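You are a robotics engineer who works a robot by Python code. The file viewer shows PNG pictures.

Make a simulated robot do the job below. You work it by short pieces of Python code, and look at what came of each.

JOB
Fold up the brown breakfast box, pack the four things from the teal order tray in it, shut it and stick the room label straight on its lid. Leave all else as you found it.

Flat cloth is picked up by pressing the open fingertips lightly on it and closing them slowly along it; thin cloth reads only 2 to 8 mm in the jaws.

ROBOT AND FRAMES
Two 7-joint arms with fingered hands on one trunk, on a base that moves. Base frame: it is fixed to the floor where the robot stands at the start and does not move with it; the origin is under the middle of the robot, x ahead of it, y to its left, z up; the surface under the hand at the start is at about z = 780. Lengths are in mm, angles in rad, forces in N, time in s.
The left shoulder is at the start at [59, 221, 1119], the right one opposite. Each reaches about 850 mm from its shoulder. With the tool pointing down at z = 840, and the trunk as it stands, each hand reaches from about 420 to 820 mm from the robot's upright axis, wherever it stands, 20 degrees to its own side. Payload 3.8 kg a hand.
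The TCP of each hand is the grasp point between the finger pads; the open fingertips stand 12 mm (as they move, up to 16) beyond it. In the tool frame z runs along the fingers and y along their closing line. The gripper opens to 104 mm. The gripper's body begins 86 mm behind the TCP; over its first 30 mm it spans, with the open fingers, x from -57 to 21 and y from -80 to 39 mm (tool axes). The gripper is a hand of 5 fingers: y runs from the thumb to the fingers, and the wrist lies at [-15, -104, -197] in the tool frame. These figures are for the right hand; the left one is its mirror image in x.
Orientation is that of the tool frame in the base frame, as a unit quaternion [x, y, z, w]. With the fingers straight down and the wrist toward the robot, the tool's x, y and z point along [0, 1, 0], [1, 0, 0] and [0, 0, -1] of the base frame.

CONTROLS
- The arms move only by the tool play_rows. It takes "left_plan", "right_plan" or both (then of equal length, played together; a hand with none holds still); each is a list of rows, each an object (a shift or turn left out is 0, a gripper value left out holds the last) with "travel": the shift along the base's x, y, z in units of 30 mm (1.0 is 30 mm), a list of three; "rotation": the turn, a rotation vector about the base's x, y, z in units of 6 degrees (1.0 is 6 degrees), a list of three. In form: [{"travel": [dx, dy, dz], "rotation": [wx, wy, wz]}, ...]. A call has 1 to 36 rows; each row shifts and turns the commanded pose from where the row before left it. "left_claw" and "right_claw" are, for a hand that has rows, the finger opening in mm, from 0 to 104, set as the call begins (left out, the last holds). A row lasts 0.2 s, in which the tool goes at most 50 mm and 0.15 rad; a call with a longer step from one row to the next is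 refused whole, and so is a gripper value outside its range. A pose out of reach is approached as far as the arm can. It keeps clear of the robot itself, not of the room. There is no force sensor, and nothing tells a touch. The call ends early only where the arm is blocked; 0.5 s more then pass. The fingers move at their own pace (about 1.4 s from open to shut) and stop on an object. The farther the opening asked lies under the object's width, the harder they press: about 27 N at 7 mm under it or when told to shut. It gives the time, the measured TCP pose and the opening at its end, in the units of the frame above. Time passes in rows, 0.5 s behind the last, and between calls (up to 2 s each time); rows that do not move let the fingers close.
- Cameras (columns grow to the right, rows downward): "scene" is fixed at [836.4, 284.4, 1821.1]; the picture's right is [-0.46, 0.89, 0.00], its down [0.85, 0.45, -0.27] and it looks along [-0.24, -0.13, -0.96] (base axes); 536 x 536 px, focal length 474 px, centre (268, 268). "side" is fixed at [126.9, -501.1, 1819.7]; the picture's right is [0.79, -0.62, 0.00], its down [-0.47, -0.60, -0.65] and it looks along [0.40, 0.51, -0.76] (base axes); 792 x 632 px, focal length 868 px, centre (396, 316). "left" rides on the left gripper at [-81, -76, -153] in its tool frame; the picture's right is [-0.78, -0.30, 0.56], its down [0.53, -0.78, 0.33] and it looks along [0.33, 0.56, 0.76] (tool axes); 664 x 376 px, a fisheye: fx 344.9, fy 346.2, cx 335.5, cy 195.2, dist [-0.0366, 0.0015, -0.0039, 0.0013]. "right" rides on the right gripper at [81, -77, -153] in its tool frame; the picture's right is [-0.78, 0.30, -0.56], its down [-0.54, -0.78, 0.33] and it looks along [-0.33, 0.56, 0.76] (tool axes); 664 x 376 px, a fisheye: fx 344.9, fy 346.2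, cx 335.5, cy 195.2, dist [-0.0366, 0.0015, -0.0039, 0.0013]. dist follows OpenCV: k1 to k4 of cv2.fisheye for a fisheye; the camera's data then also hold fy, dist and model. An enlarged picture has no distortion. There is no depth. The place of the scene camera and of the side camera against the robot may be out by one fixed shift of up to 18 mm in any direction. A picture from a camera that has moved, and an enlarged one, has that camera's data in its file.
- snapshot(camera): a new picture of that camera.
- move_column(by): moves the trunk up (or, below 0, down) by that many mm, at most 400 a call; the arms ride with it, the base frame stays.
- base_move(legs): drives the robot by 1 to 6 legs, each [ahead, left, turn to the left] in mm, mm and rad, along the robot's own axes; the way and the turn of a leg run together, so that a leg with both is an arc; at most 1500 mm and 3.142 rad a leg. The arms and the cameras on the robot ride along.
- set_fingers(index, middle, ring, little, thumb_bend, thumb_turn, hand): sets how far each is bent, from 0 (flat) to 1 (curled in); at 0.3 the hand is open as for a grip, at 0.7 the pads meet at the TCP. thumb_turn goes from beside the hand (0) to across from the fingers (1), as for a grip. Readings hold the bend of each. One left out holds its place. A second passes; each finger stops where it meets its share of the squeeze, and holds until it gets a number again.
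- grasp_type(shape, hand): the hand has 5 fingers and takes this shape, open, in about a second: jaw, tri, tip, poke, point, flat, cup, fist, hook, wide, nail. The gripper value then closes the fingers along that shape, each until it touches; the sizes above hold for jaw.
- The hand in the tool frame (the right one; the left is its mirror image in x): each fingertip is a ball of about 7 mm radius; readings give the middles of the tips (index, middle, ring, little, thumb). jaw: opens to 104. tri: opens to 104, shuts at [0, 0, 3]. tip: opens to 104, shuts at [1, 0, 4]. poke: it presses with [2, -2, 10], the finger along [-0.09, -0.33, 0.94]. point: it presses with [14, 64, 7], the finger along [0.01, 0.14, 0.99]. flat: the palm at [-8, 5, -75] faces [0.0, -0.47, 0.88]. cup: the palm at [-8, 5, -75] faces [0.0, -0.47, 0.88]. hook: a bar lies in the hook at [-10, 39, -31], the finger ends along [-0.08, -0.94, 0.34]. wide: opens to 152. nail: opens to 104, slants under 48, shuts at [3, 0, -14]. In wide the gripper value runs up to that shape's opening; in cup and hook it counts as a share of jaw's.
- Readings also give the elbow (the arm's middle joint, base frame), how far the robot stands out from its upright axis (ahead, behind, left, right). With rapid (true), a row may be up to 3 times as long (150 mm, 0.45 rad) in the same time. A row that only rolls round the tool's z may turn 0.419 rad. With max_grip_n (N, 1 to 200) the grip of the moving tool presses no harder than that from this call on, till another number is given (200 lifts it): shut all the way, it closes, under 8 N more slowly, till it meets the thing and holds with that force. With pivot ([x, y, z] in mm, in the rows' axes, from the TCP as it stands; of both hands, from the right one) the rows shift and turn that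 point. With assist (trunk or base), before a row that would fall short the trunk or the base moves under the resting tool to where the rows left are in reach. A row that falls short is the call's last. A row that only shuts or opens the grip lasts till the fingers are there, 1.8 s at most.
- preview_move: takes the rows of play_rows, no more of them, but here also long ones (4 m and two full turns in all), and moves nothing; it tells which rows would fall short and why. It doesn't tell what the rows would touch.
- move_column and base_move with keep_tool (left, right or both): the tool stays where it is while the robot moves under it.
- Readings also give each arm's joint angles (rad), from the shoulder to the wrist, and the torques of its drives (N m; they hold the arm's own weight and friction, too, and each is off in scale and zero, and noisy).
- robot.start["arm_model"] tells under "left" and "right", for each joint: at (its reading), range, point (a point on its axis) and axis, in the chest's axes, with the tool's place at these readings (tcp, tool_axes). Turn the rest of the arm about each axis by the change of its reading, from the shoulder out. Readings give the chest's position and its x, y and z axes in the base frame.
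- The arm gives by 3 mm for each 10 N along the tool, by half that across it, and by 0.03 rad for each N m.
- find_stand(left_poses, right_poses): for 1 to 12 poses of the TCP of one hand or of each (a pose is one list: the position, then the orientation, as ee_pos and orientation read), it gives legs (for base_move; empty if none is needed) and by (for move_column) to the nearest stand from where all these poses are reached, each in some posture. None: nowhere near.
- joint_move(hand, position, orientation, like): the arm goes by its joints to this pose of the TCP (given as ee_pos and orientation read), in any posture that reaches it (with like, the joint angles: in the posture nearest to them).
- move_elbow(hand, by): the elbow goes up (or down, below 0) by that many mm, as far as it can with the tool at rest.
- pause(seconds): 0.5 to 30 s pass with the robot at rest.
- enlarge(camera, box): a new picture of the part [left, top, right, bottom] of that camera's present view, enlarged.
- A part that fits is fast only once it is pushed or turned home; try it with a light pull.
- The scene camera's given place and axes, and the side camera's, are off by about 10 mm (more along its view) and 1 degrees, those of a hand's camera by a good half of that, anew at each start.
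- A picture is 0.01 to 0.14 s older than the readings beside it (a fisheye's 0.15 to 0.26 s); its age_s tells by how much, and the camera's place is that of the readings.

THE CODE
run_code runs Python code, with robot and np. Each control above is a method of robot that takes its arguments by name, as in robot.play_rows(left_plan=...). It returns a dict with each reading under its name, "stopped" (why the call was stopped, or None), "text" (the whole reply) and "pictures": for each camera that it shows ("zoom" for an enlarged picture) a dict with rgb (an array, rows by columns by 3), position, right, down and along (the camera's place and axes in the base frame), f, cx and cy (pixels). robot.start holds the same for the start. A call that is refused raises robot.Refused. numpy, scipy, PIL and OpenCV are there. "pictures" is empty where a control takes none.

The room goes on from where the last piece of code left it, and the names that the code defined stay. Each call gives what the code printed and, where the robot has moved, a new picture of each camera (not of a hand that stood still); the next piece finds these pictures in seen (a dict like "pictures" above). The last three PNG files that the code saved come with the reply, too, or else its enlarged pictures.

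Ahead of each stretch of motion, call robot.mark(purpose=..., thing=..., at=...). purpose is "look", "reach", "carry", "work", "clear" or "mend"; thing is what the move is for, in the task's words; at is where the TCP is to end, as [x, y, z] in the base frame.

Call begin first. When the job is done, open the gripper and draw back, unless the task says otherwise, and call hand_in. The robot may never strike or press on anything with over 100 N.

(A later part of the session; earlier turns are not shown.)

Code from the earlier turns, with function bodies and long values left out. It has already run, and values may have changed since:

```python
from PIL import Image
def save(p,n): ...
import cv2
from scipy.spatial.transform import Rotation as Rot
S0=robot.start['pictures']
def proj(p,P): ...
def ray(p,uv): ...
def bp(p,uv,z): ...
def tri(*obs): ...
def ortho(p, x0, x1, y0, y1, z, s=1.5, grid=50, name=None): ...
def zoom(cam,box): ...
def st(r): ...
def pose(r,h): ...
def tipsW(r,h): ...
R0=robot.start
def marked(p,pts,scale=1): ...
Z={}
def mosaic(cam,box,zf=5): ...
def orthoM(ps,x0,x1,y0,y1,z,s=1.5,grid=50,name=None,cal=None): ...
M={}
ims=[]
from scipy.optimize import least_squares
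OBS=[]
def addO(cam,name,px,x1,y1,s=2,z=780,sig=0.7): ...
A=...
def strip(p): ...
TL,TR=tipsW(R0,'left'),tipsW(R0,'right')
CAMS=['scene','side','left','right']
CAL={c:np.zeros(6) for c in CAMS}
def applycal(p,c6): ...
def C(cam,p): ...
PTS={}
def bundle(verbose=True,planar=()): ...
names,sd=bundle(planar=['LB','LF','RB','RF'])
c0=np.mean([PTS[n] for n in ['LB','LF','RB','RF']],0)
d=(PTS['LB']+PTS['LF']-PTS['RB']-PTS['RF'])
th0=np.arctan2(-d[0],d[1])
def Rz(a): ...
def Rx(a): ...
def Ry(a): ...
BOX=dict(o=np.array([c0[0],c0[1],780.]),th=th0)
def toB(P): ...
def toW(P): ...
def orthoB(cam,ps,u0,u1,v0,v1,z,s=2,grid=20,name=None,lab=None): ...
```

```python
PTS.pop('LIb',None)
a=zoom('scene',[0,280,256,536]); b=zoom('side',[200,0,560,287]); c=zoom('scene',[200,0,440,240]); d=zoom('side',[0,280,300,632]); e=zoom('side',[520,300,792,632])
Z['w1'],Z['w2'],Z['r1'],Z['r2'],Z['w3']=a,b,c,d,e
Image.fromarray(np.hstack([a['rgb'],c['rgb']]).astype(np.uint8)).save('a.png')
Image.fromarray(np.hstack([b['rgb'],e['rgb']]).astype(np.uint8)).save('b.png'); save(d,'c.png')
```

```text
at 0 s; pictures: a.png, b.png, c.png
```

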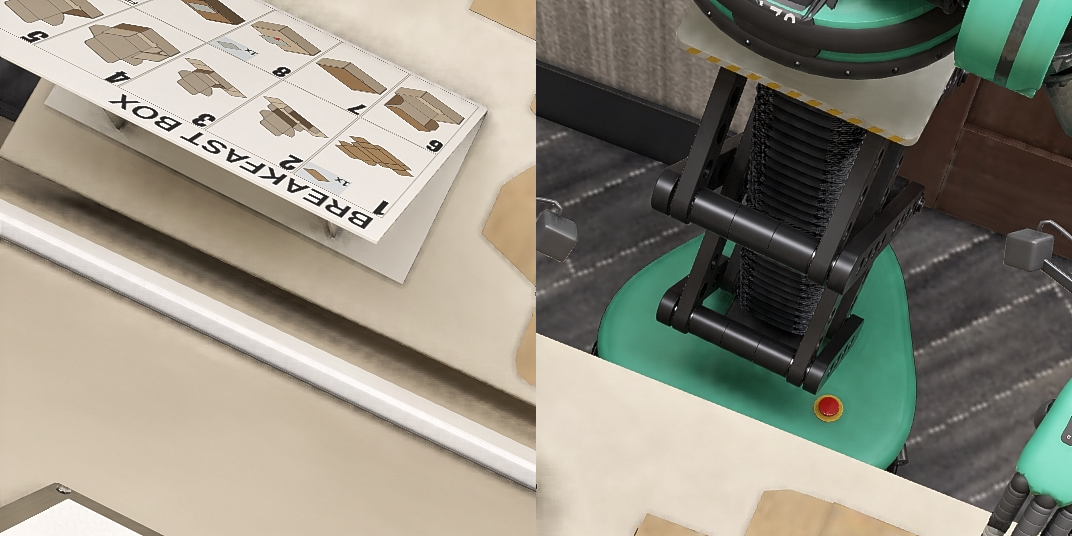

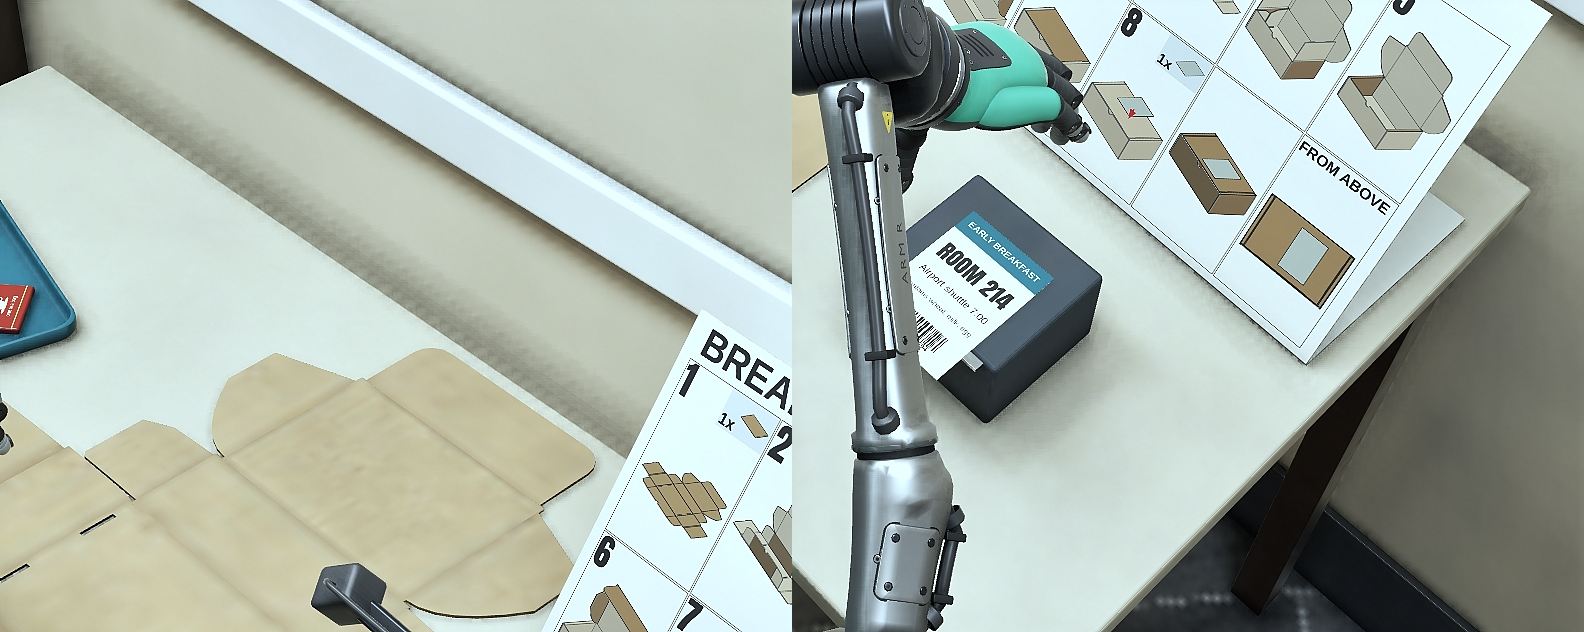

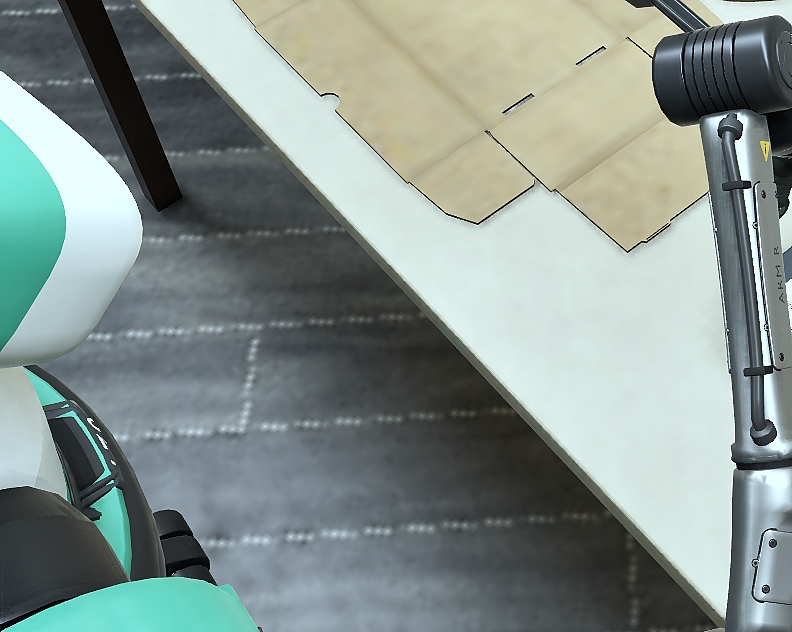

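```python
def line2d(obs):
    A=[];b=[]
    for cam,p,uv in obs:
        o,d=ray(C(cam,p),uv); o=toB(o); d=d@Rz(BOX['th']); n=np.array([-d[2],d[0]]); n/=np.linalg.norm(n); A.append(n); b.append(n@o[[0,2]])
    return np.linalg.lstsq(np.array(A),np.array(b),rcond=None)[0]
print('rail front top',line2d([('scene',Z['w1'],(268,336)),('side',Z['w2'],(500,138))]))
print('rail wall top',line2d([('scene',Z['w1'],(268,357)),('side',Z['w2'],(500,122))]))
print('table back edge',line2d([('scene',Z['w1'],(268,275)),('side',Z['w2'],(400,305))]))
print('baseboard foot',toB(bp(C('side',Z['w3']),(545,597),0)),toB(bp(C('side',Z['w3']),(448,525),0)))
print('table corners',toB(bp(C('side',Z['w3']),(738,188),781)),toB(bp(C('side',Z['w2']),(48,66),781)))
print('leg',toB(bp(C('side',Z['r2']),(162,210),0)),toB(bp(C('side',Z['w3']),(465,614),0)))
print('plate front',bp(C('scene',Z['r1']),(260,103),800),bp(C('scene',Z['r1']),(260,103),900))
print('scissor',bp(C('scene',Z['r1']),(220,228),600),bp(C('scene',Z['r1']),(220,228),700))
# arm model
AM=robot.start['arm_model']
def fk(h,q,full=False):
    m=AM[h]; R=np.eye(3); t=np.zeros(3); pts=[];axs=[]
    for i in range(7):
        a=np.array(m['axis'][i]);a=a/np.linalg.norm(a); p=np.array(m['point'][i])
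        pts.append(R@p+t); axs.append(R@a)
        Ri=Rot.from_rotvec(a*(q[i]-m['at'][i])).as_matrix()
        t=R@(p-Ri@p)+t; R=R@Ri
    P=R@np.array(m['tcp'])+t; T=R@np.array(m['tool_axes']).T
    return (P,T,np.array(pts),np.array(axs)) if full else (P,T)
def chest(r): return np.array(r['chest position']),np.array(r['chest axes']).T
for h in ['left','right']:
    P,T,pts,axs=fk(h,R0[h+'_joint angles'],True); cp,cR=chest(R0)
    print(h,cp+cR@P,R0[h+'_ee_pos'],(cR@T).round(2).tolist()); print(((pts-P)@T).round(0)); print((axs@T).round(2)); print((cp+pts@cR.T).round(0))
```

```text
rail front top [408.87 212.08]
rail wall top [422.17 213.82]
table back edge [396.28   4.49]
baseboard foot [ 426.99 -700.26 -780.  ] [ 414.85 -573.28 -780.  ]
table corners [ 400.79 -668.33    1.  ] [397.56 676.37   1.  ]
leg [-178.81  626.02 -780.  ] [ 345.14 -650.91 -780.  ]
plate front [ 23.94 -14.14 800.  ] [105.11  14.7  900.  ]
scissor [ 61.87 -31.76 600.  ] [126.55  -6.22 700.  ]
left [ 447.91  374.79 1003.35] [446.7, 373.9, 1002.2] [[0.0, 1.0, 0.0], [1.0, -0.0, -0.0], [-0.0, 0.0, -1.0]]
[[-223. -388. -116.]
 [-154. -388. -116.]
 [ -90. -371.  -59.]
 [  68. -306.   57.]
 [  66. -229.  -19.]
 [  15. -104. -197.]
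 [  15.  -71. -153.]]
[[-1.    0.    0.  ]
 [ 0.    0.96 -0.29]
 [-0.74 -0.2  -0.65]
 [-0.63  0.54  0.56]
 [ 0.23 -0.56  0.8 ]
 [-0.97 -0.19  0.14]
 [ 0.   -0.6  -0.8 ]]
[[  60.  152. 1119.]
 [  60.  221. 1119.]
 [  77.  285. 1063.]
 [ 142.  443.  946.]
 [ 219.  441. 1023.]
 [ 343.  390. 1201.]
 [ 377.  390. 1157.]]
right [588.91 -92.23 999.14] [589.7, -92.4, 999.0] [[-0.0, 1.0, -0.0], [1.0, 0.0, -0.0], [-0.0, -0.0, -1.0]]
[[ -60. -529. -119.]
 [-129. -529. -119.]
 [-169. -458.  -89.]
 [-243. -274.  -31.]
 [-177. -202.  -79.]
 [ -15. -104. -197.]
 [ -15.  -71. -153.]]
[[-1.   -0.    0.  ]
 [ 0.   -0.39  0.92]
 [-0.46  0.82  0.35]
 [-0.59  0.01 -0.8 ]
 [ 0.73  0.44 -0.53]
 [-0.68  0.59 -0.44]
 [ 0.    0.6   0.8 ]]
[[  60. -153. 1119.]
 [  60. -222. 1119.]
 [ 131. -262. 1089.]
 [ 315. -336. 1031.]
 [ 388. -270. 1079.]
 [ 485. -107. 1197.]
 [ 518. -107. 1153.]]
at 0 s; pictures: none, as the robot has not moved
```

```python
pL,RL=pose(R0,'left')
def toolplane(cam,p,uv,x,pp=pL,RR=RL):
    o,d=ray(C(cam,p),uv); o=(o-pp)@RR; d=d@RR; return (o+d*(x-o[0])/d[0]).round(1)
for n,a,b in [('MCP',(330,155),(320,175)),('PIP',(415,272),(262,272)),('DIP',(456,324),(243,320)),('tip',(465,349),(227,344))]:
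    X,e=tri((C('side',Z['side','left']),a),(C('scene',Z['scene','left']),b)); print(n,((X-pL)@RL).round(1),e)
for n,a,b in [('PIPdisc',(411,278),(365,178)),('DIPdisc',(452,329),(458,215))]:
    X,e=tri((C('side',Z['side','left']),a),(C('left',Z['left','f']),b)); print(n,((X-pL)@RL).round(1),e)
X,e=tri((C('side',Z['side','left']),(69,474)),(C('left',Z['left','t']),(216,320))); print('thumb IP disc',((X-pL)@RL).round(1),e)
for n,a in [('tb',(95,205)),('tm',(68,350)),('tip',(52,524)),('nail0',(20,515)),('nail1',(27,552))]: print(n,toolplane('side',Z['side','left'],a,0))
for n,a in [('inail0',(482,322)),('inail1',(493,354))]: print(n,toolplane('side',Z['side','left'],a,-6))
print('roller',tri((C('scene',Z['r1']),(133,187)),(C('side',Z['r2']),(190,560))))
print('ring front',bp(C('scene',Z['r1']),(285,78),850),bp(C('side',Z['r2']),(150,530),850),bp(C('scene',Z['r1']),(285,78),950),bp(C('side',Z['r2']),(150,530),950))
z1=zoom('side',[108,222,136,246]); z2=zoom('side',[186,186,214,210])
Image.fromarray(np.hstack([z1['rgb'],z2['rgb']]).astype(np.uint8)).save('a.png')
# reach at other trunk heights
q=Rot.from_matrix(Ry(np.radians(-25))@RL).as_quat()
for x in [780,840,880,920,960]:
    print(x,robot.find_stand(right_poses=[[x,-80,810,*q]]))
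```

```text
MCP [-12.6  30.6 -80.8] [0.7, 0.7]
PIP [-10.7  46.5 -33.3] [0.9, 0.9]
DIP [-7.6 54.9 -9.4] [1.8, 1.8]
tip [-6.3 58.2  2.9] [0.1, 0.1]
PIPdisc [-16.4  43.6 -36.6] [0.2, 0.2]
DIPdisc [-14.4  52.5 -13. ] [0.1, 0.1]
thumb IP disc [ -9.2 -53.  -18.3] [0.2, 0.2]
tb [  0.  -25.2 -84.7]
tm [  0.  -41.8 -46.8]
tip [  0.  -58.5   2.9]
nail0 [  0.  -65.5  -4.4]
nail1 [  0.  -66.7   7.9]
inail0 [-6.  64.5 -3. ]
inail1 [-6.  65.7  8.9]
roller (array([188.17, -38.9 , 875.51]), [52.2, 52.2])
ring front [ 22.6   10.05 850.  ] [136.86  47.03 850.  ] [108.12  37.87 950.  ] [137.43 -10.81 950.  ]
780 {'stopped': None, 'text': 'legs: []\nby: -200.0', 'legs': [], 'by': -200.0, 'pictures': {}}
840 {'stopped': None, 'text': 'legs: [[75.0, 75.0, 0.0]]\nby: -100.0', 'legs': [[75.0, 75.0, 0.0]], 'by': -100.0, 'pictures': {}}
880 {'stopped': None, 'text': 'legs: [[75.0, 0.0, 0.0]]\nby: -200.0', 'legs': [[75.0, 0.0, 0.0]], 'by': -200.0, 'pictures': {}}
920 {'stopped': None, 'text': 'legs: [[150.0, 75.0, 0.0]]\nby: -100.0', 'legs': [[150.0, 75.0, 0.0]], 'by': -100.0, 'pictures': {}}
960 {'stopped': None, 'text': 'legs: [[150.0, 75.0, 0.0]]\nby: -200.0', 'legs': [[150.0, 75.0, 0.0]], 'by': -200.0, 'pictures': {}}
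at 0 s; pictures: scene, side, a.png
```

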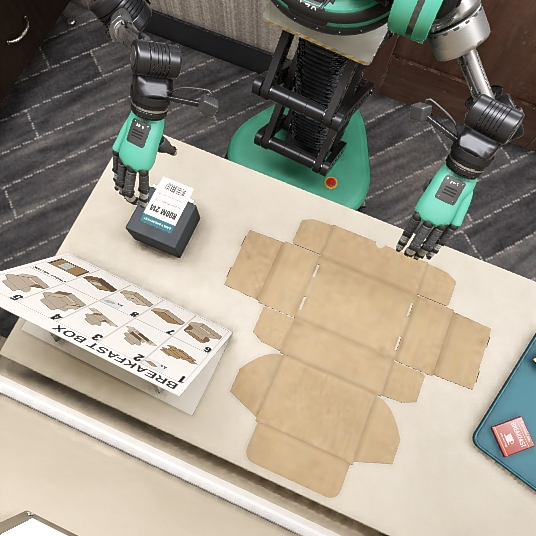

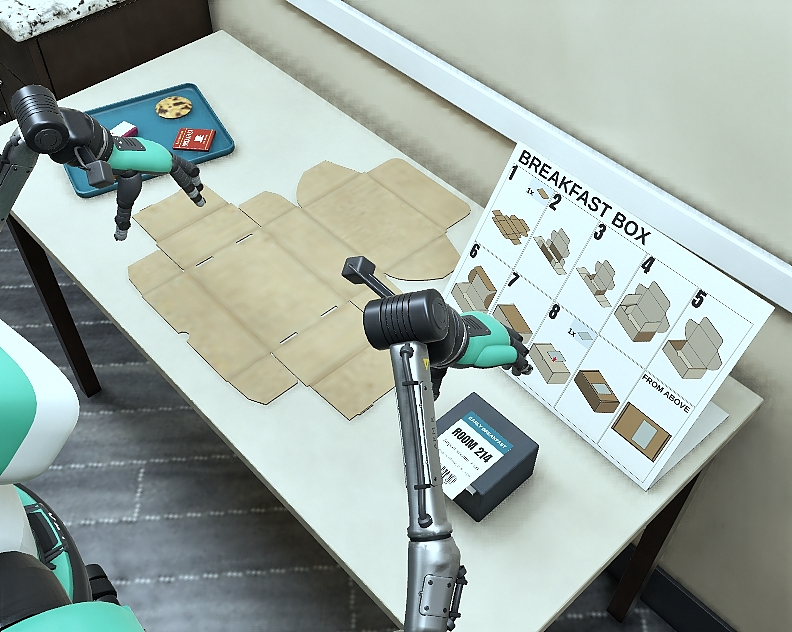

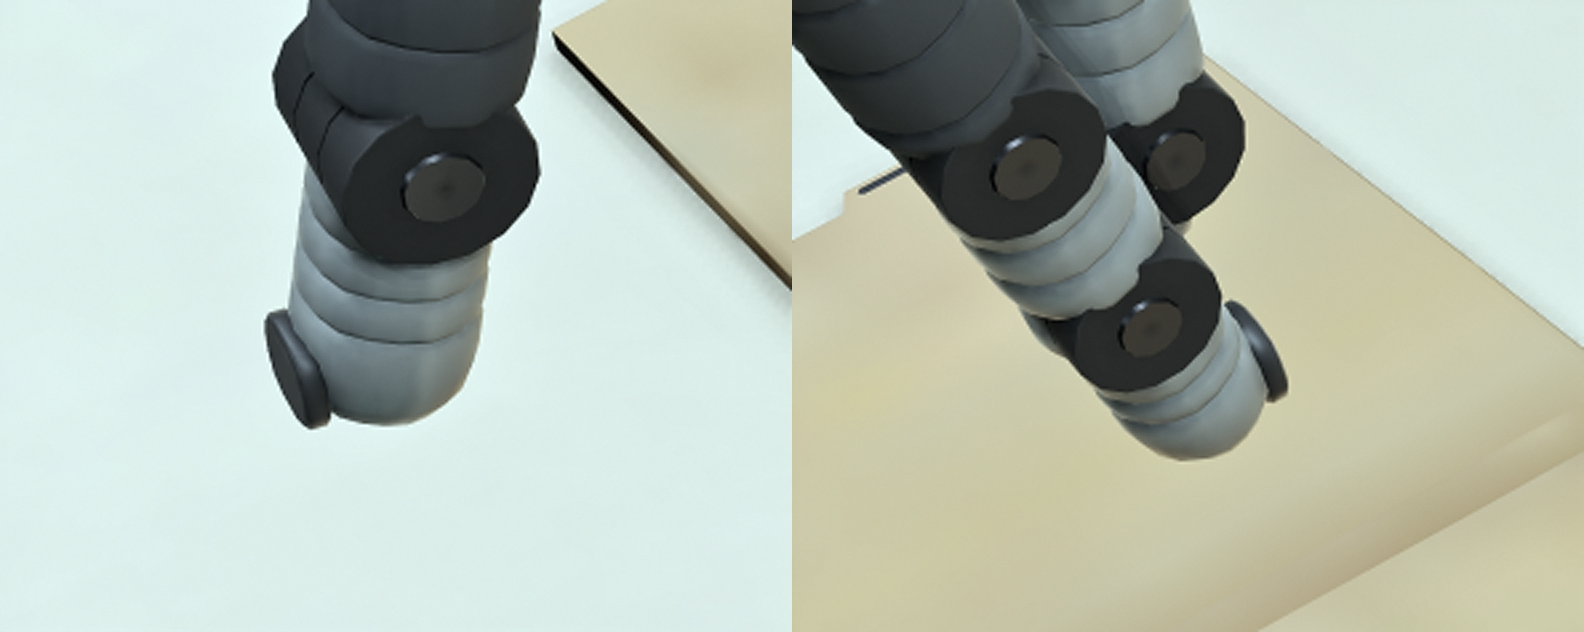

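```python
from scipy.spatial.transform import Slerp
from scipy.interpolate import PchipInterpolator
rad=np.radians
D0=np.array([[0,1,0],[1,0,0],[0,0,-1.]])   # tool down, wrist toward the robot (columns = tool axes)
def ori(yaw=0,pitch=0,roll=0):
    "box frame; pitch>0: fingers point away from the robot; yaw>0: to the left; roll about the hand's ahead axis"
    return Rz(rad(yaw))@Rx(rad(roll))@Ry(-rad(pitch))@D0
def W(p,R): return toW(p),Rz(BOX['th'])@R
def at(pt,R,off): return W(np.asarray(pt,float)-R@np.asarray(off,float),R)
def ik(h,P,T,q0,it=200):
    lo,hi=np.array(AM[h]['range']).T; q=np.array(q0,float)
    for i in range(it):
        p,t,pts,ax=fk(h,q,True)
        e=np.r_[(P-p)/300,Rot.from_matrix(T@t.T).as_rotvec()]
        J=np.vstack([np.cross(ax,p-pts).T/300,ax.T])
        Ji=J.T@np.linalg.inv(J@J.T+1e-3*np.eye(6))
        x=(q-(lo+hi)/2)/((hi-lo)/2); g=-0.15*x**5
        dq=Ji@e+(np.eye(7)-np.linalg.pinv(J)@J)@g
        q=np.clip(q+dq*min(1,0.3/(np.abs(dq).max()+1e-9)),lo,hi)
        if np.linalg.norm(e)<1e-4 and i>25: break
    return q,np.linalg.norm(e[:3])*300,np.degrees(np.linalg.norm(e[3:]))
def ikW(h,pr,stand,q0,ch=None):
    cp,cR=ch or (np.array([20.9,0,1126.1]),Ry(rad(9.92)))
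    Rb=Rz(stand[2]); cp=Rb@cp+[stand[0],stand[1],0]; cR=Rb@cR
    q,ep,er=ik(h,(pr[0]-cp)@cR,cR.T@pr[1],q0); el=cp+cR@fk(h,q,True)[2][3]
    return q,round(ep,1),round(er,1),toB(el).round(0)
def standB(u,v): p=toW([u,v,0]); return (p[0],p[1],BOX['th'])
qL,qR=R0['left_joint angles'],R0['right_joint angles']
S=standB(-608,0)
for nm,h,pr in [('hold0','left',W([15,238,12],ori(-25))),('hold1','left',W([15-172,238,12],ori(-25))),
   ('tuck','right',at([386-172,-70,0],ori(0,25),[-11,30,-4])),('tuck15','right',at([386-172,-70,0],ori(0,15),[-11,30,-4])),('pinch','right',W([335-172,-60,40],ori(0,25))),('lid60','right',W([76+137-172,-60,238],ori(0,10))),('lid120','right',W([76-137-172,-60,238],ori(0,0)))]:
    for s in [standB(-570,0),standB(-608,0),standB(-700,0),standB(-760,0)]:
        print(nm,ikW(h,pr,s,qL if h=='left' else qR))
```

```text
hold0 (array([ 0.62,  0.64, -0.35,  1.67,  0.8 , -1.22, -0.09]), np.float64(0.0), np.float64(0.0), array([-381.,  387.,  135.]))
hold0 (array([ 0.76,  0.58, -0.41,  1.48,  0.81, -1.19, -0.14]), np.float64(0.0), np.float64(0.0), array([-387.,  371.,  145.]))
hold0 (array([ 1.1 ,  0.37, -0.49,  0.88,  0.83, -1.08, -0.37]), np.float64(0.0), np.float64(0.0), array([-402.,  314.,  195.]))
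hold0 (array([ 1.51,  0.12, -0.9 ,  0.03,  1.33, -0.84, -0.73]), np.float64(29.0), np.float64(1.2), array([-411.,  232.,  290.]))
hold1 (array([-0.09,  0.69,  0.07,  2.32,  0.75, -1.28, -0.01]), np.float64(0.0), np.float64(0.0), array([-540.,  409.,  116.]))
hold1 (array([ 0.08,  0.72, -0.03,  2.19,  0.76, -1.27,  0.01]), np.float64(0.0), np.float64(0.0), array([-539.,  413.,  118.]))
hold1 (array([ 0.46,  0.69, -0.27,  1.85,  0.79, -1.24, -0.04]), np.float64(0.0), np.float64(0.0), array([-547.,  400.,  127.]))
hold1 (array([ 0.68,  0.61, -0.38,  1.58,  0.81, -1.21, -0.11]), np.float64(0.0), np.float64(0.0), array([-556.,  380.,  139.]))
tuck (array([ 1.12,  0.17, -1.08,  0.9 , -0.07, -0.69,  1.14]), np.float64(0.0), np.float64(0.0), array([-265., -243.,  179.]))
tuck (array([ 1.26, -0.04, -1.09,  0.43, -0.03, -0.47,  1.12]), np.float64(0.0), np.float64(0.0), array([-284., -183.,  216.]))
tuck (array([ 1.41, -0.15, -2.45,  0.06,  1.23, -0.22,  1.26]), np.float64(86.0), np.float64(2.7), array([-378., -157.,  223.]))
tuck (array([ 1.51, -0.15, -2.55,  0.17,  1.19, -0.16,  1.67]), np.float64(133.5), np.float64(17.9), array([-427., -161.,  249.]))
tuck15 (array([ 1.21,  0.12, -1.08,  0.8 ,  0.25, -0.77,  0.9 ]), np.float64(0.0), np.float64(0.0), array([-251., -232.,  203.]))
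tuck15 (array([ 1.42, -0.2 , -1.63,  0.07,  0.98, -0.43,  0.7 ]), np.float64(9.8), np.float64(0.2), array([-282., -135.,  250.]))
tuck15 (array([ 1.48, -0.1 , -2.26,  0.18,  1.53, -0.34,  0.81]), np.float64(93.1), np.float64(3.2), array([-366., -169.,  247.]))
tuck15 (array([ 1.48,  0.06, -2.33,  0.37,  1.57, -0.35,  0.9 ]), np.float64(220.0), np.float64(9.2), array([-423., -218.,  243.]))
pinch (array([ 1.11,  0.3 , -1.06,  1.22,  0.02, -0.89,  1.07]), np.float64(0.0), np.float64(0.0), array([-271., -283.,  181.]))
pinch (array([ 1.19,  0.19, -1.06,  0.97,  0.06, -0.77,  1.03]), np.float64(0.0), np.float64(0.0), array([-292., -252.,  200.]))
pinch (array([ 1.52, -0.14, -2.38,  0.15,  1.34, -0.29,  1.09]), np.float64(46.9), np.float64(1.1), array([-366., -161.,  254.]))
pinch (array([ 1.56, -0.04, -2.57,  0.27,  1.4 , -0.26,  1.26]), np.float64(130.5), np.float64(5.1), array([-419., -193.,  261.]))
lid60 (array([ 1.52,  0.51, -1.09,  1.74,  0.69, -1.56,  1.01]), np.float64(0.0), np.float64(0.0), array([-246., -341.,  292.]))
lid60 (array([ 1.51,  0.44, -1.06,  1.57,  0.66, -1.5 ,  0.91]), np.float64(0.0), np.float64(0.0), array([-276., -321.,  291.]))
lid60 (array([ 1.58,  0.21, -1.  ,  1.04,  0.62, -1.29,  0.68]), np.float64(0.0), np.float64(0.0), array([-350., -256.,  309.]))
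lid60 (array([ 1.83, -0.17, -1.08,  0.15,  0.84, -0.94,  0.37]), np.float64(2.5), np.float64(0.2), array([-418., -147.,  377.]))
lid120 (array([ 2.25,  0.77, -1.57,  2.51,  1.44, -1.6 ,  1.76]), np.float64(5.8), np.float64(1.0), array([-309., -403.,  452.]))
lid120 (array([ 1.98,  0.76, -1.41,  2.43,  1.29, -1.71,  1.62]), np.float64(0.0), np.float64(0.0), array([-325., -402.,  399.]))
lid120 (array([ 1.81,  0.71, -1.34,  2.15,  1.13, -1.67,  1.36]), np.float64(0.0), np.float64(0.0), array([-401., -390.,  363.]))
lid120 (array([ 1.71,  0.63, -1.25,  1.93,  1.03, -1.65,  1.19]), np.float64(0.0), np.float64(0.0), array([-447., -370.,  339.]))
at 0 s; pictures: none, as the robot has not moved
```

```python
HS=['left','right']
LAST=dict(R0); CMD={h:pose(R0,h) for h in HS}
def upd(r):
    for k,v in r.items():
        if k!='pictures': LAST[k]=v
    if r.get('stopped'): print('STOPPED',r['stopped'])
    return r
def resync(hs=HS):
    for h in hs: CMD[h]=pose(LAST,h)
def angs(R):
    Q=Rz(BOX['th']).T@R@D0.T; y,r_,p=Rot.from_matrix(Q).as_euler('ZXY',degrees=True); return np.round([y,-p,r_],1)
def rep(hs=HS):
    for h in hs:
        p,R=pose(LAST,h); c=CMD[h]
        print(h,'tcp',toB(p).round(1),'ypr',angs(R),'err',((p-c[0])@Rz(BOX['th'])).round(1),np.degrees(Rot.from_matrix(R@c[1].T).as_rotvec()).round(1),'w',LAST[h+'_gripper_width'],LAST[h+'_shape'],'q',np.round(LAST[h+'_joint angles'],2))
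        print('   tips',toB(tipsW(LAST,h)).round(1).tolist())
def path(start,wps,v=32,w=0.11,n=None,ease=True):
    "smooth path through world poses; v mm and w rad per row at the peak"
    K=[start]+list(wps); P=np.array([k[0] for k in K]); Rs=Rot.from_matrix([k[1] for k in K])
    d=np.array([max(np.linalg.norm(P[i+1]-P[i])/v,(Rs[i+1]*Rs[i].inv()).magnitude()/w,1e-3) for i in range(len(K)-1)])
    s=np.r_[0,np.cumsum(d)]
    if n is None: n=int(np.ceil(s[-1]*(1.25 if ease else 1)))+(1 if ease else 0)
    t=np.arange(1,n+1)/n
    if ease:
        a=0.2; t=np.where(t<a,t*t/(2*a),np.where(t>1-a,1-a-(1-t)**2/(2*a),t-a/2))/(1-a)
    ss=np.clip(t*s[-1],0,s[-1]); PP=PchipInterpolator(s,P)(ss); RR=Slerp(s,Rs)(ss).as_matrix()
    return list(zip(PP,RR))
def rows(start,ps):
    out=[];p0,r0=start
    for p,R in ps:
        out.append(dict(travel=[float(x) for x in (p-p0)/30],rotation=[float(x) for x in Rot.from_matrix(R@r0.T).as_rotvec()/rad(6)])); p0,r0=p,R
    return out
def go(left=None,right=None,lclaw=None,rclaw=None,preview=False,**kw):
    pl={h:list(p) for h,p in (('left',left),('right',right)) if p is not None}; n=max(len(p) for p in pl.values())
    for h in pl: pl[h]+= [pl[h][-1] if pl[h] else CMD[h]]*(n-len(pl[h]))
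    if preview:
        k=max(1,int(np.ceil(n/36))); r=robot.preview_move(**{h+'_plan':rows(CMD[h],pl[h][::-1][::k][::-1]) for h in pl}); print(r['text']); return r
    for i in range(0,n,36):
        a={h+'_plan':rows(CMD[h],pl[h][i:i+36]) for h in pl}
        if lclaw is not None and i==0: a['left_claw']=lclaw
        if rclaw is not None and i==0: a['right_claw']=rclaw
        r=upd(robot.play_rows(**a,**kw))
        for h in pl: CMD[h]=pl[h][i:i+36][-1]
        if r.get('stopped'): print(r['text'][:600]); resync(list(pl)); break
    return r
def mark(purpose,thing,p): robot.mark(purpose=purpose,thing=thing,at=[round(float(x),1) for x in p])
def drive(u,v,th=None,**kw):
    x,y,t=LAST['robot x, y, heading']; g=toW([u,v,0]); dt=(TH_T if th is None else th)-t
    d=Rz(-(t+dt/2))@np.array([g[0]-x,g[1]-y,0]); r=upd(robot.base_move(legs=[[float(d[0]),float(d[1]),float(dt)]],**kw)); return r
TH_T=BOX['th']; BOX0=dict(BOX)
mark('reach','brown breakfast box',W([15,238,12],ori(-25))[0])
r=drive(-575,0); resync(); print(r['text'][:300]); rep(); print(LAST['robot x, y, heading'],toB([*LAST['robot x, y, heading'][:2],780]),LAST['chest position'])
```

```text
time_s: 2.6
left_ee_pos: [421.5, 723.9, 1002.4]
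left_orientation: [0.676, 0.737, -0.001, 0.001]
left_gripper_width: 103.5
left_shape: jaw
left_bend: [0.3, 0.3, 0.3, 0.3, 0.3, 0.97]
left_fingertips: [[-6.3, 57.8, 3.5], [10.9, 59.1, 4.2], [27.8, 59.7, 0.2], [42.9, 57.3, -19.4], [-0.5, -58.8, 2.2]]
lef
left tcp [-131.4  375.1  222.4] ypr [ 0.4 -0.  -0.2] err [0. 0. 0.] [0. 0. 0.] w 103.5 jaw q [ 0.47  0.83  0.36  2.18  0.94 -1.88  0.24]
   tips [[-73.6, 369.2, 218.9], [-72.4, 386.4, 218.2], [-71.9, 403.4, 222.1], [-74.4, 418.5, 241.7], [-190.2, 374.1, 220.2]]
right tcp [ 13.9 -91.5 218.9] ypr [ 0.4 -0.1 -0.1] err [0. 0. 0.] [0. 0. 0.] w 103.7 jaw q [ 1.34  0.48 -0.84  1.74  0.7  -1.73  0.83]
   tips [[72.6, -84.9, 216.0], [73.5, -102.0, 215.7], [73.2, -119.4, 219.5], [70.6, -133.8, 237.9], [-45.5, -92.2, 217.0]]
[10.3, 308.9, 0.086] [-573.92   -6.34    0.  ] [28.8, 312.9, 1126.0]
at 3 s; pictures: scene, right, left, side
```

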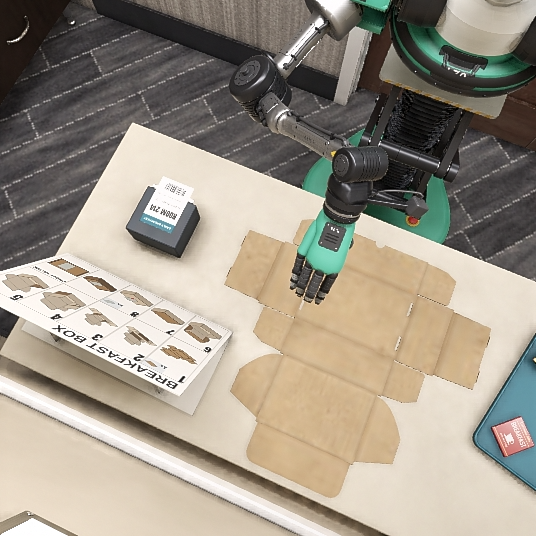

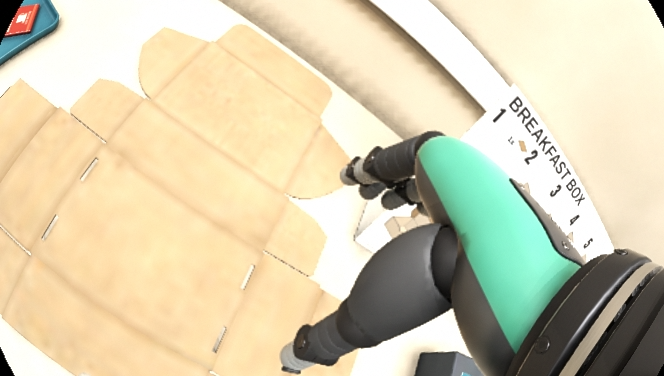

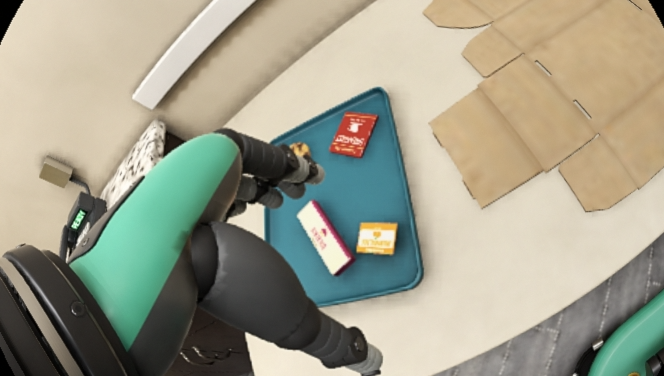

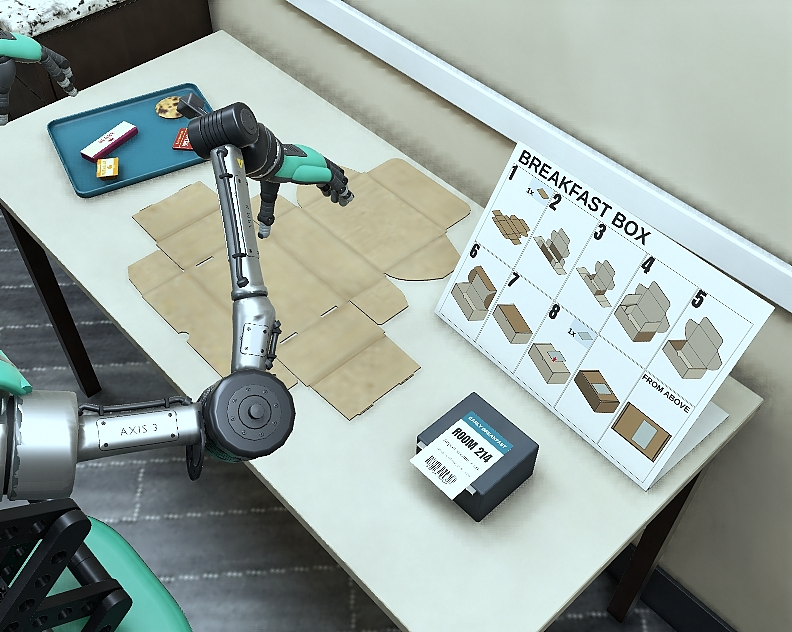

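```python
R1=dict(LAST)
M['left1']=mosaic('left',[260,0,664,330],3); M['right1']=mosaic('right',[0,0,360,376],3)
M['side1']=mosaic('side',[40,75,245,205],6)
M['scene1']=mosaic('scene',[460,320,536,500],5)
orthoB('left',M['left1'],-180,240,80,640,3,s=2,name='a.png')
orthoB('right',M['right1'],-180,410,-260,320,3,s=2,name='b.png')
Z['tray1']=zoom('side',[45,75,215,205]); Z['trayL1']=zoom('left',[280,100,420,290]);
Image.fromarray(np.hstack([Z['tray1']['rgb'],Z['trayL1']['rgb'][:632]]).astype(np.uint8)).save('c.png')
```

```text
at 3 s; pictures: a.png, b.png, c.png
```

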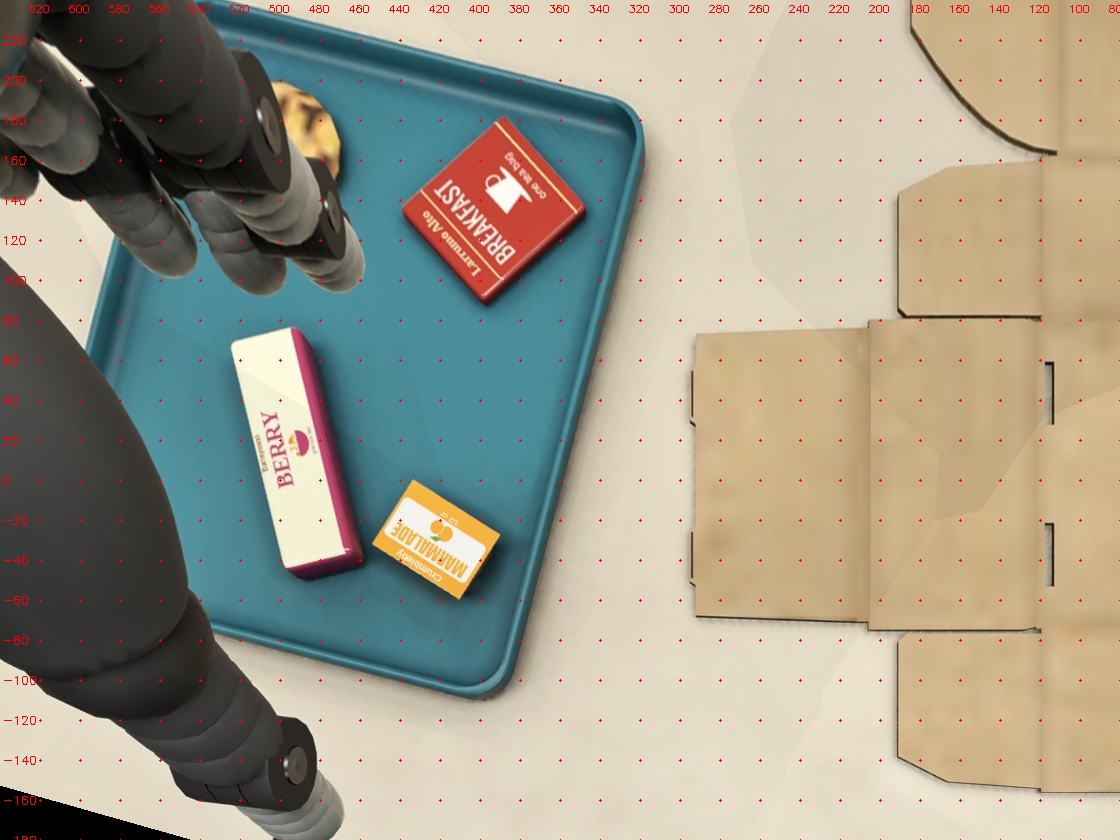

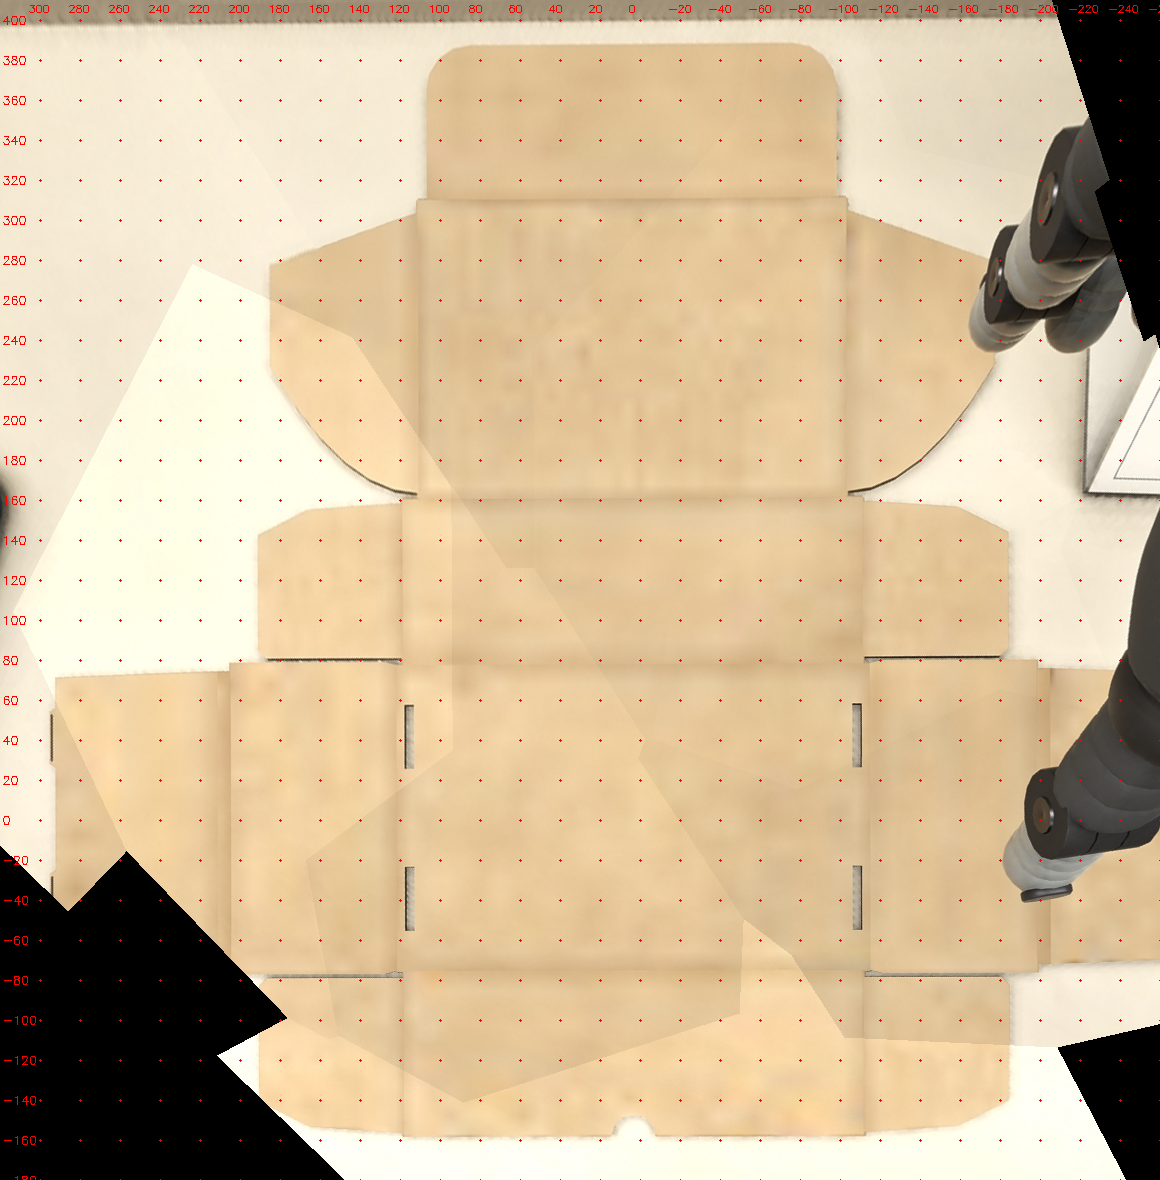

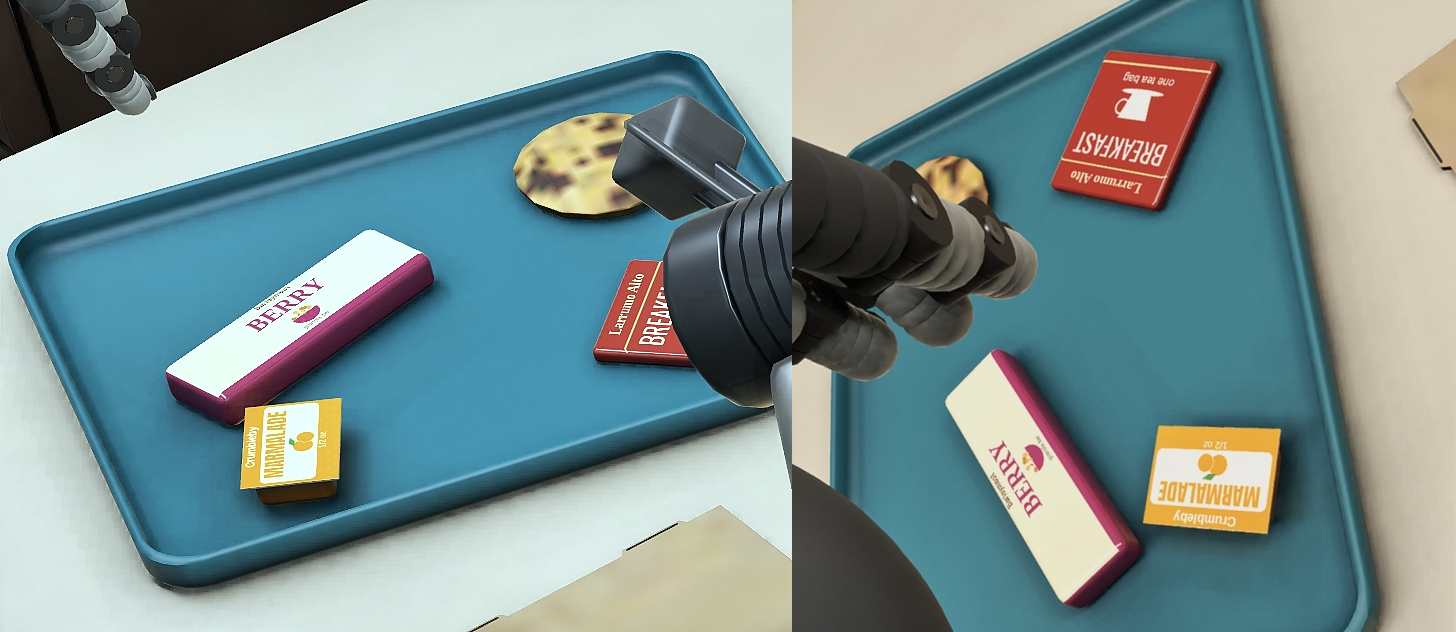

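```python
def addB(cam,pics,name,px,u1,v1,s=2,z=3,sig=0.7):
    P=toW([u1-px[1]/s,v1-px[0]/s,z]); p=strip(pics[0]); OBS.append((cam,p,proj(C(cam,p),P),name,sig))
for n,px in dict(LB=(1049,393),LF=(1049,554),LIb=(696,334),LIf=(696,616),LSb=(868,320),LSf=(868,629),ELb=(898,192),ELf=(898,757),DL2=(911,30)).items(): addB('left',M['left1'],n,px,240,640)
for n,px in dict(LB=(409.5,736.5),LF=(409.5,898.5),RB=(857,735),RF=(857,897.5),FWL=(403,1136),FWR=(866,1135),LidL=(417,199),LidR=(848,196),DL1=(270,265),DL2=(270,366),ELb=(258,535),ERb=(1008,532),ERf=(1010,1101),RSb=(1037,659),RSf=(1038,972),LSb=(230,663),LIb=(55,678)).items(): addB('right',M['right1'],n,px,410,320)
for n,a,b in [('m1',(239,489),(476,534)),('m2',(245,407),(351,523)),('m3',(342,398),(366,426)),('m4',(339,479),(489,429))]:
    OBS.append(('side',strip(Z['tray1']),np.array(a,float),n,0.7)); OBS.append(('left',strip(Z['trayL1']),np.array(b,float),n,0.7))
OBS.append(('side',strip(Z['tray1']),np.array([128,91.]),tipsW(R1,'left')[0],1.5))
names,sd=bundle(planar=['LB','LF','RB','RF','LSb','LSf','RSb','RSf','FWL','FWR'])
c0=np.mean([PTS[n] for n in ['LB','LF','RB','RF']],0); d=(PTS['LB']+PTS['LF']-PTS['RB']-PTS['RF']); th0=np.arctan2(-d[0],d[1]); print(c0,np.degrees(th0))
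BOX['o'][:2]=c0[:2]; BOX['th']=th0; TH_T=th0; BOX0=dict(o=BOX['o'].copy(),th=th0)
for n,d in zip(names,sd): print(n,toB(PTS[n]).round(1),d.round(1),end=' | ')
```

```text
scene [-13.1   2.   -1.9] [-0.97  0.17 -0.03]
side [16.9  5.8 -2.4] [0.75 0.91 0.  ]
left [ 4.6 -1.3 -0.3] [-0.09 -0.23 -0.01]
right [ 3.9  0.4 -1.5] [-0.13 -0.51 -0.1 ]
plane 778.9 0.8 rms 0.76 [('left', 'card', np.float64(1.9)), ('right', 'ERf', np.float64(1.2)), ('left', 'tip', np.float64(1.3)), ('left', 'tip', np.float64(1.2)), ('right', 'tip', np.float64(1.5)), ('right', 'tip', np.float64(1.8)), ('scene', 'tip', np.float64(2.1)), ('scene', 'tip', np.float64(2.5)), ('scene', 'tip', np.float64(2.5)), ('side', 'tip', np.float64(3.6)), ('left', 'DL2', np.float64(2.0))]
[584.58 363.19 778.89] 4.2653117132877
DL1 [279.  183.   -2.1] [1.3 1.1 1.7] | DL2 [229.4 184.   -3.9] [1.4 1.1 1.7] | DR1 [ 278.5 -182.6   -0.9] [1.2 0.9 1.7] | DR2 [ 227.8 -182.6   -1.6] [1.1 0.9 1.5] | ELb [142.7 189.3  -1.6] [1.  0.9 1.2] | ELf [-142.3  188.5   -1.3] [1.  0.8 1.3] | ERb [ 142.6 -188.9   -1.2] [1.  0.8 1.2] | ERf [-142.5 -188.7    0.1] [0.9 0.7 1.2] | FWL [-160.1  115.8   -1.1] [1.  0.7 0.9] | FWR [-160.1 -117.    -1.2] [1.  0.7 0.9] | LB [ 40.8 112.7  -1.1] [1.  0.8 0.9] | LF [-40.8 112.8  -1.1] [0.9 0.7 0.8] | LIb [ 70.9 291.2  -0.7] [1.1 0.9 1.3] | LIf [-70.8 290.6  -1. ] [1.  0.8 1.4] | LSb [ 78.3 203.6  -1.2] [1.  0.9 0.9] | LSf [-77.7 203.1  -1.2] [1.  0.9 0.9] | LidL [312.2 108.5  -1.8] [1.2 1.  1.6] | LidR [ 311.7 -108.6   -1.2] [1.2 0.9 1.5] | RB [  40.9 -112.7   -1.1] [1.  0.7 0.8] | RF [ -40.9 -112.8   -1.1] [0.9 0.7 0.9] | RIb [  71.2 -291.4   -0.6] [1.  0.8 1.3] | RIf [ -71.1 -291.2   -1. ] [0.9 0.7 1.2] | RSb [  78.5 -203.9   -1.1] [1.  0.8 0.9] | RSf [ -78.2 -203.7   -1.2] [0.9 0.7 0.8] | card [ 161.8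 -228.5    0.6] [1.4 0.9 1.7] | labBL [ -86.3 -429.4   74.3] [0.9 1.  2.9] | labBR [ -86.4 -507.8   70. ] [ 69.  403.5 912.4] | labTL [  27.8 -430.    73.5] [0.8 0.7 1.3] | labTR [  28.2 -506.3   72.5] [1.1 0.9 1.8] | m1 [-69.7 404.9  15.5] [1.2 1.3 2. ] | m2 [-42.4 447.5  15.3] [1.3 1.6 2.2] | m3 [-10.5 428.6  13.9] [1.3 1.4 2. ] | m4 [-37.7 385.6  14.3] [1.2 1.2 1.9] |
at 3 s; pictures: none, as the robot has not moved
```

```python
tgt=W([18,240,32],ori(-25))
mark('reach','brown breakfast box',tgt[0])
r=go(left=path(CMD['left'],[W([-10,260,110],ori(-20)),tgt]),lclaw=80); rep(['left']); print(LAST['left_fingertips'],LAST['left_joint torques'],LAST['chest position'])
```

```text
left tcp [ 17.6 238.5  32.3] ypr [-25.    0.2   0.1] err [-0.4 -1.5  0.3] [ 0.  -0.3 -0. ] w 80.3 jaw q [ 0.7   0.64 -0.36  1.62  0.84 -1.25 -0.11]
   tips [[58.1, 213.9, 28.0], [64.5, 227.7, 28.4], [72.8, 242.5, 32.7], [80.3, 256.9, 47.3], [-25.0, 258.5, 28.9]]
[[-5.1, 47.0, 4.5], [10.1, 47.0, 4.1], [27.0, 48.3, -0.2], [43.3, 49.0, -14.7], [0.1, -47.1, 3.2]] [13.03, 5.2, 5.76, 4.88, 0.12, 0.65, 0.03] [27.3, 311.3, 1125.1]
at 6 s; pictures: scene, left, side
```

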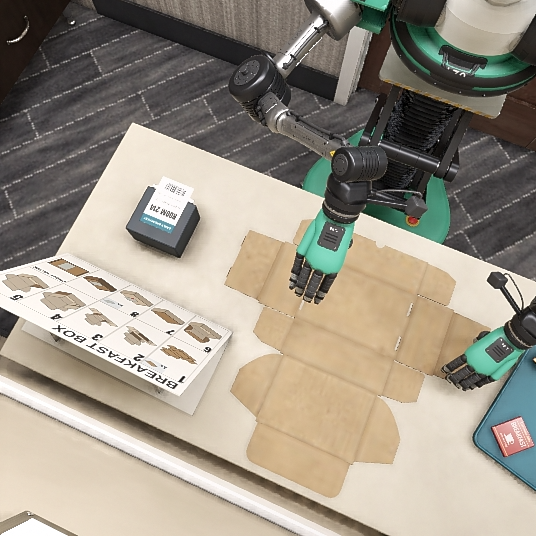

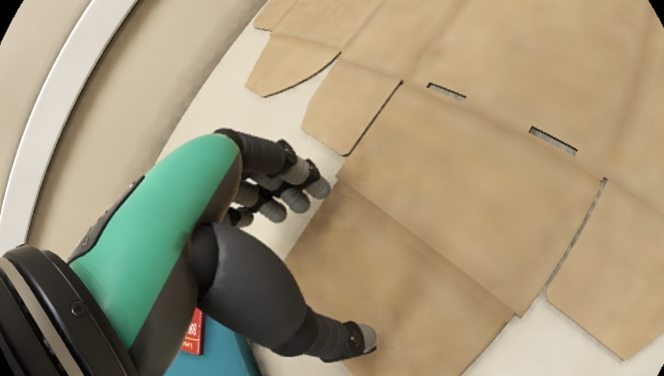

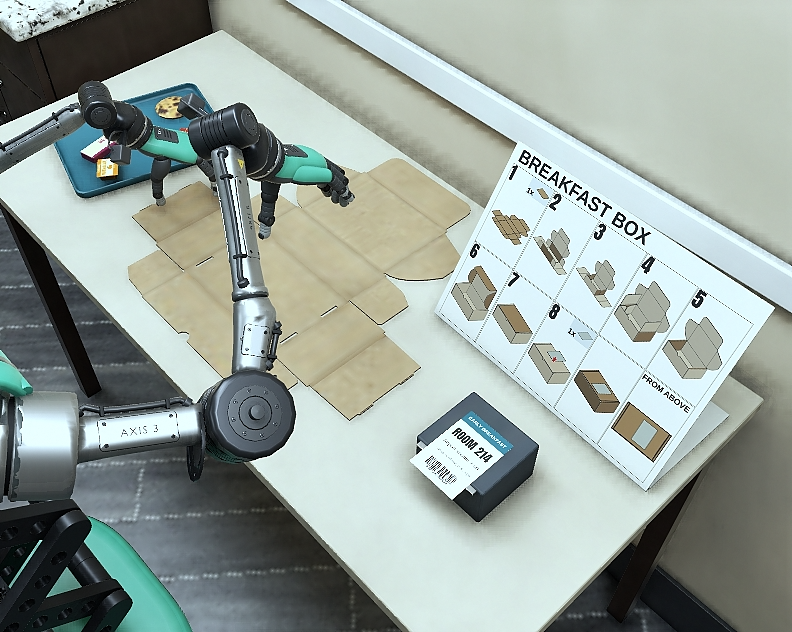

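```python
R2=dict(LAST)
M['left2']=mosaic('left',[230,0,664,376],3)
orthoB('left',M['left2'],-170,250,80,310,0,s=3,name='a.png')
T=tipsW(LAST,'left'); uv=proj(C('scene',S0['scene']),T); c=uv.mean(0); Z['s2']=zoom('scene',[c[0]-45,c[1]-45,c[0]+45,c[1]+45])
uv=proj(C('side',S0['side']),T[4]); Z['d2']=zoom('side',[uv[0]-50,uv[1]-50,uv[0]+82,uv[1]+55])
Image.fromarray(np.hstack([marked(C('scene',Z['s2']),T),marked(C('side',Z['d2']),T)[:536]])).save('b.png')
```

```text
at 6 s; pictures: a.png, b.png
```

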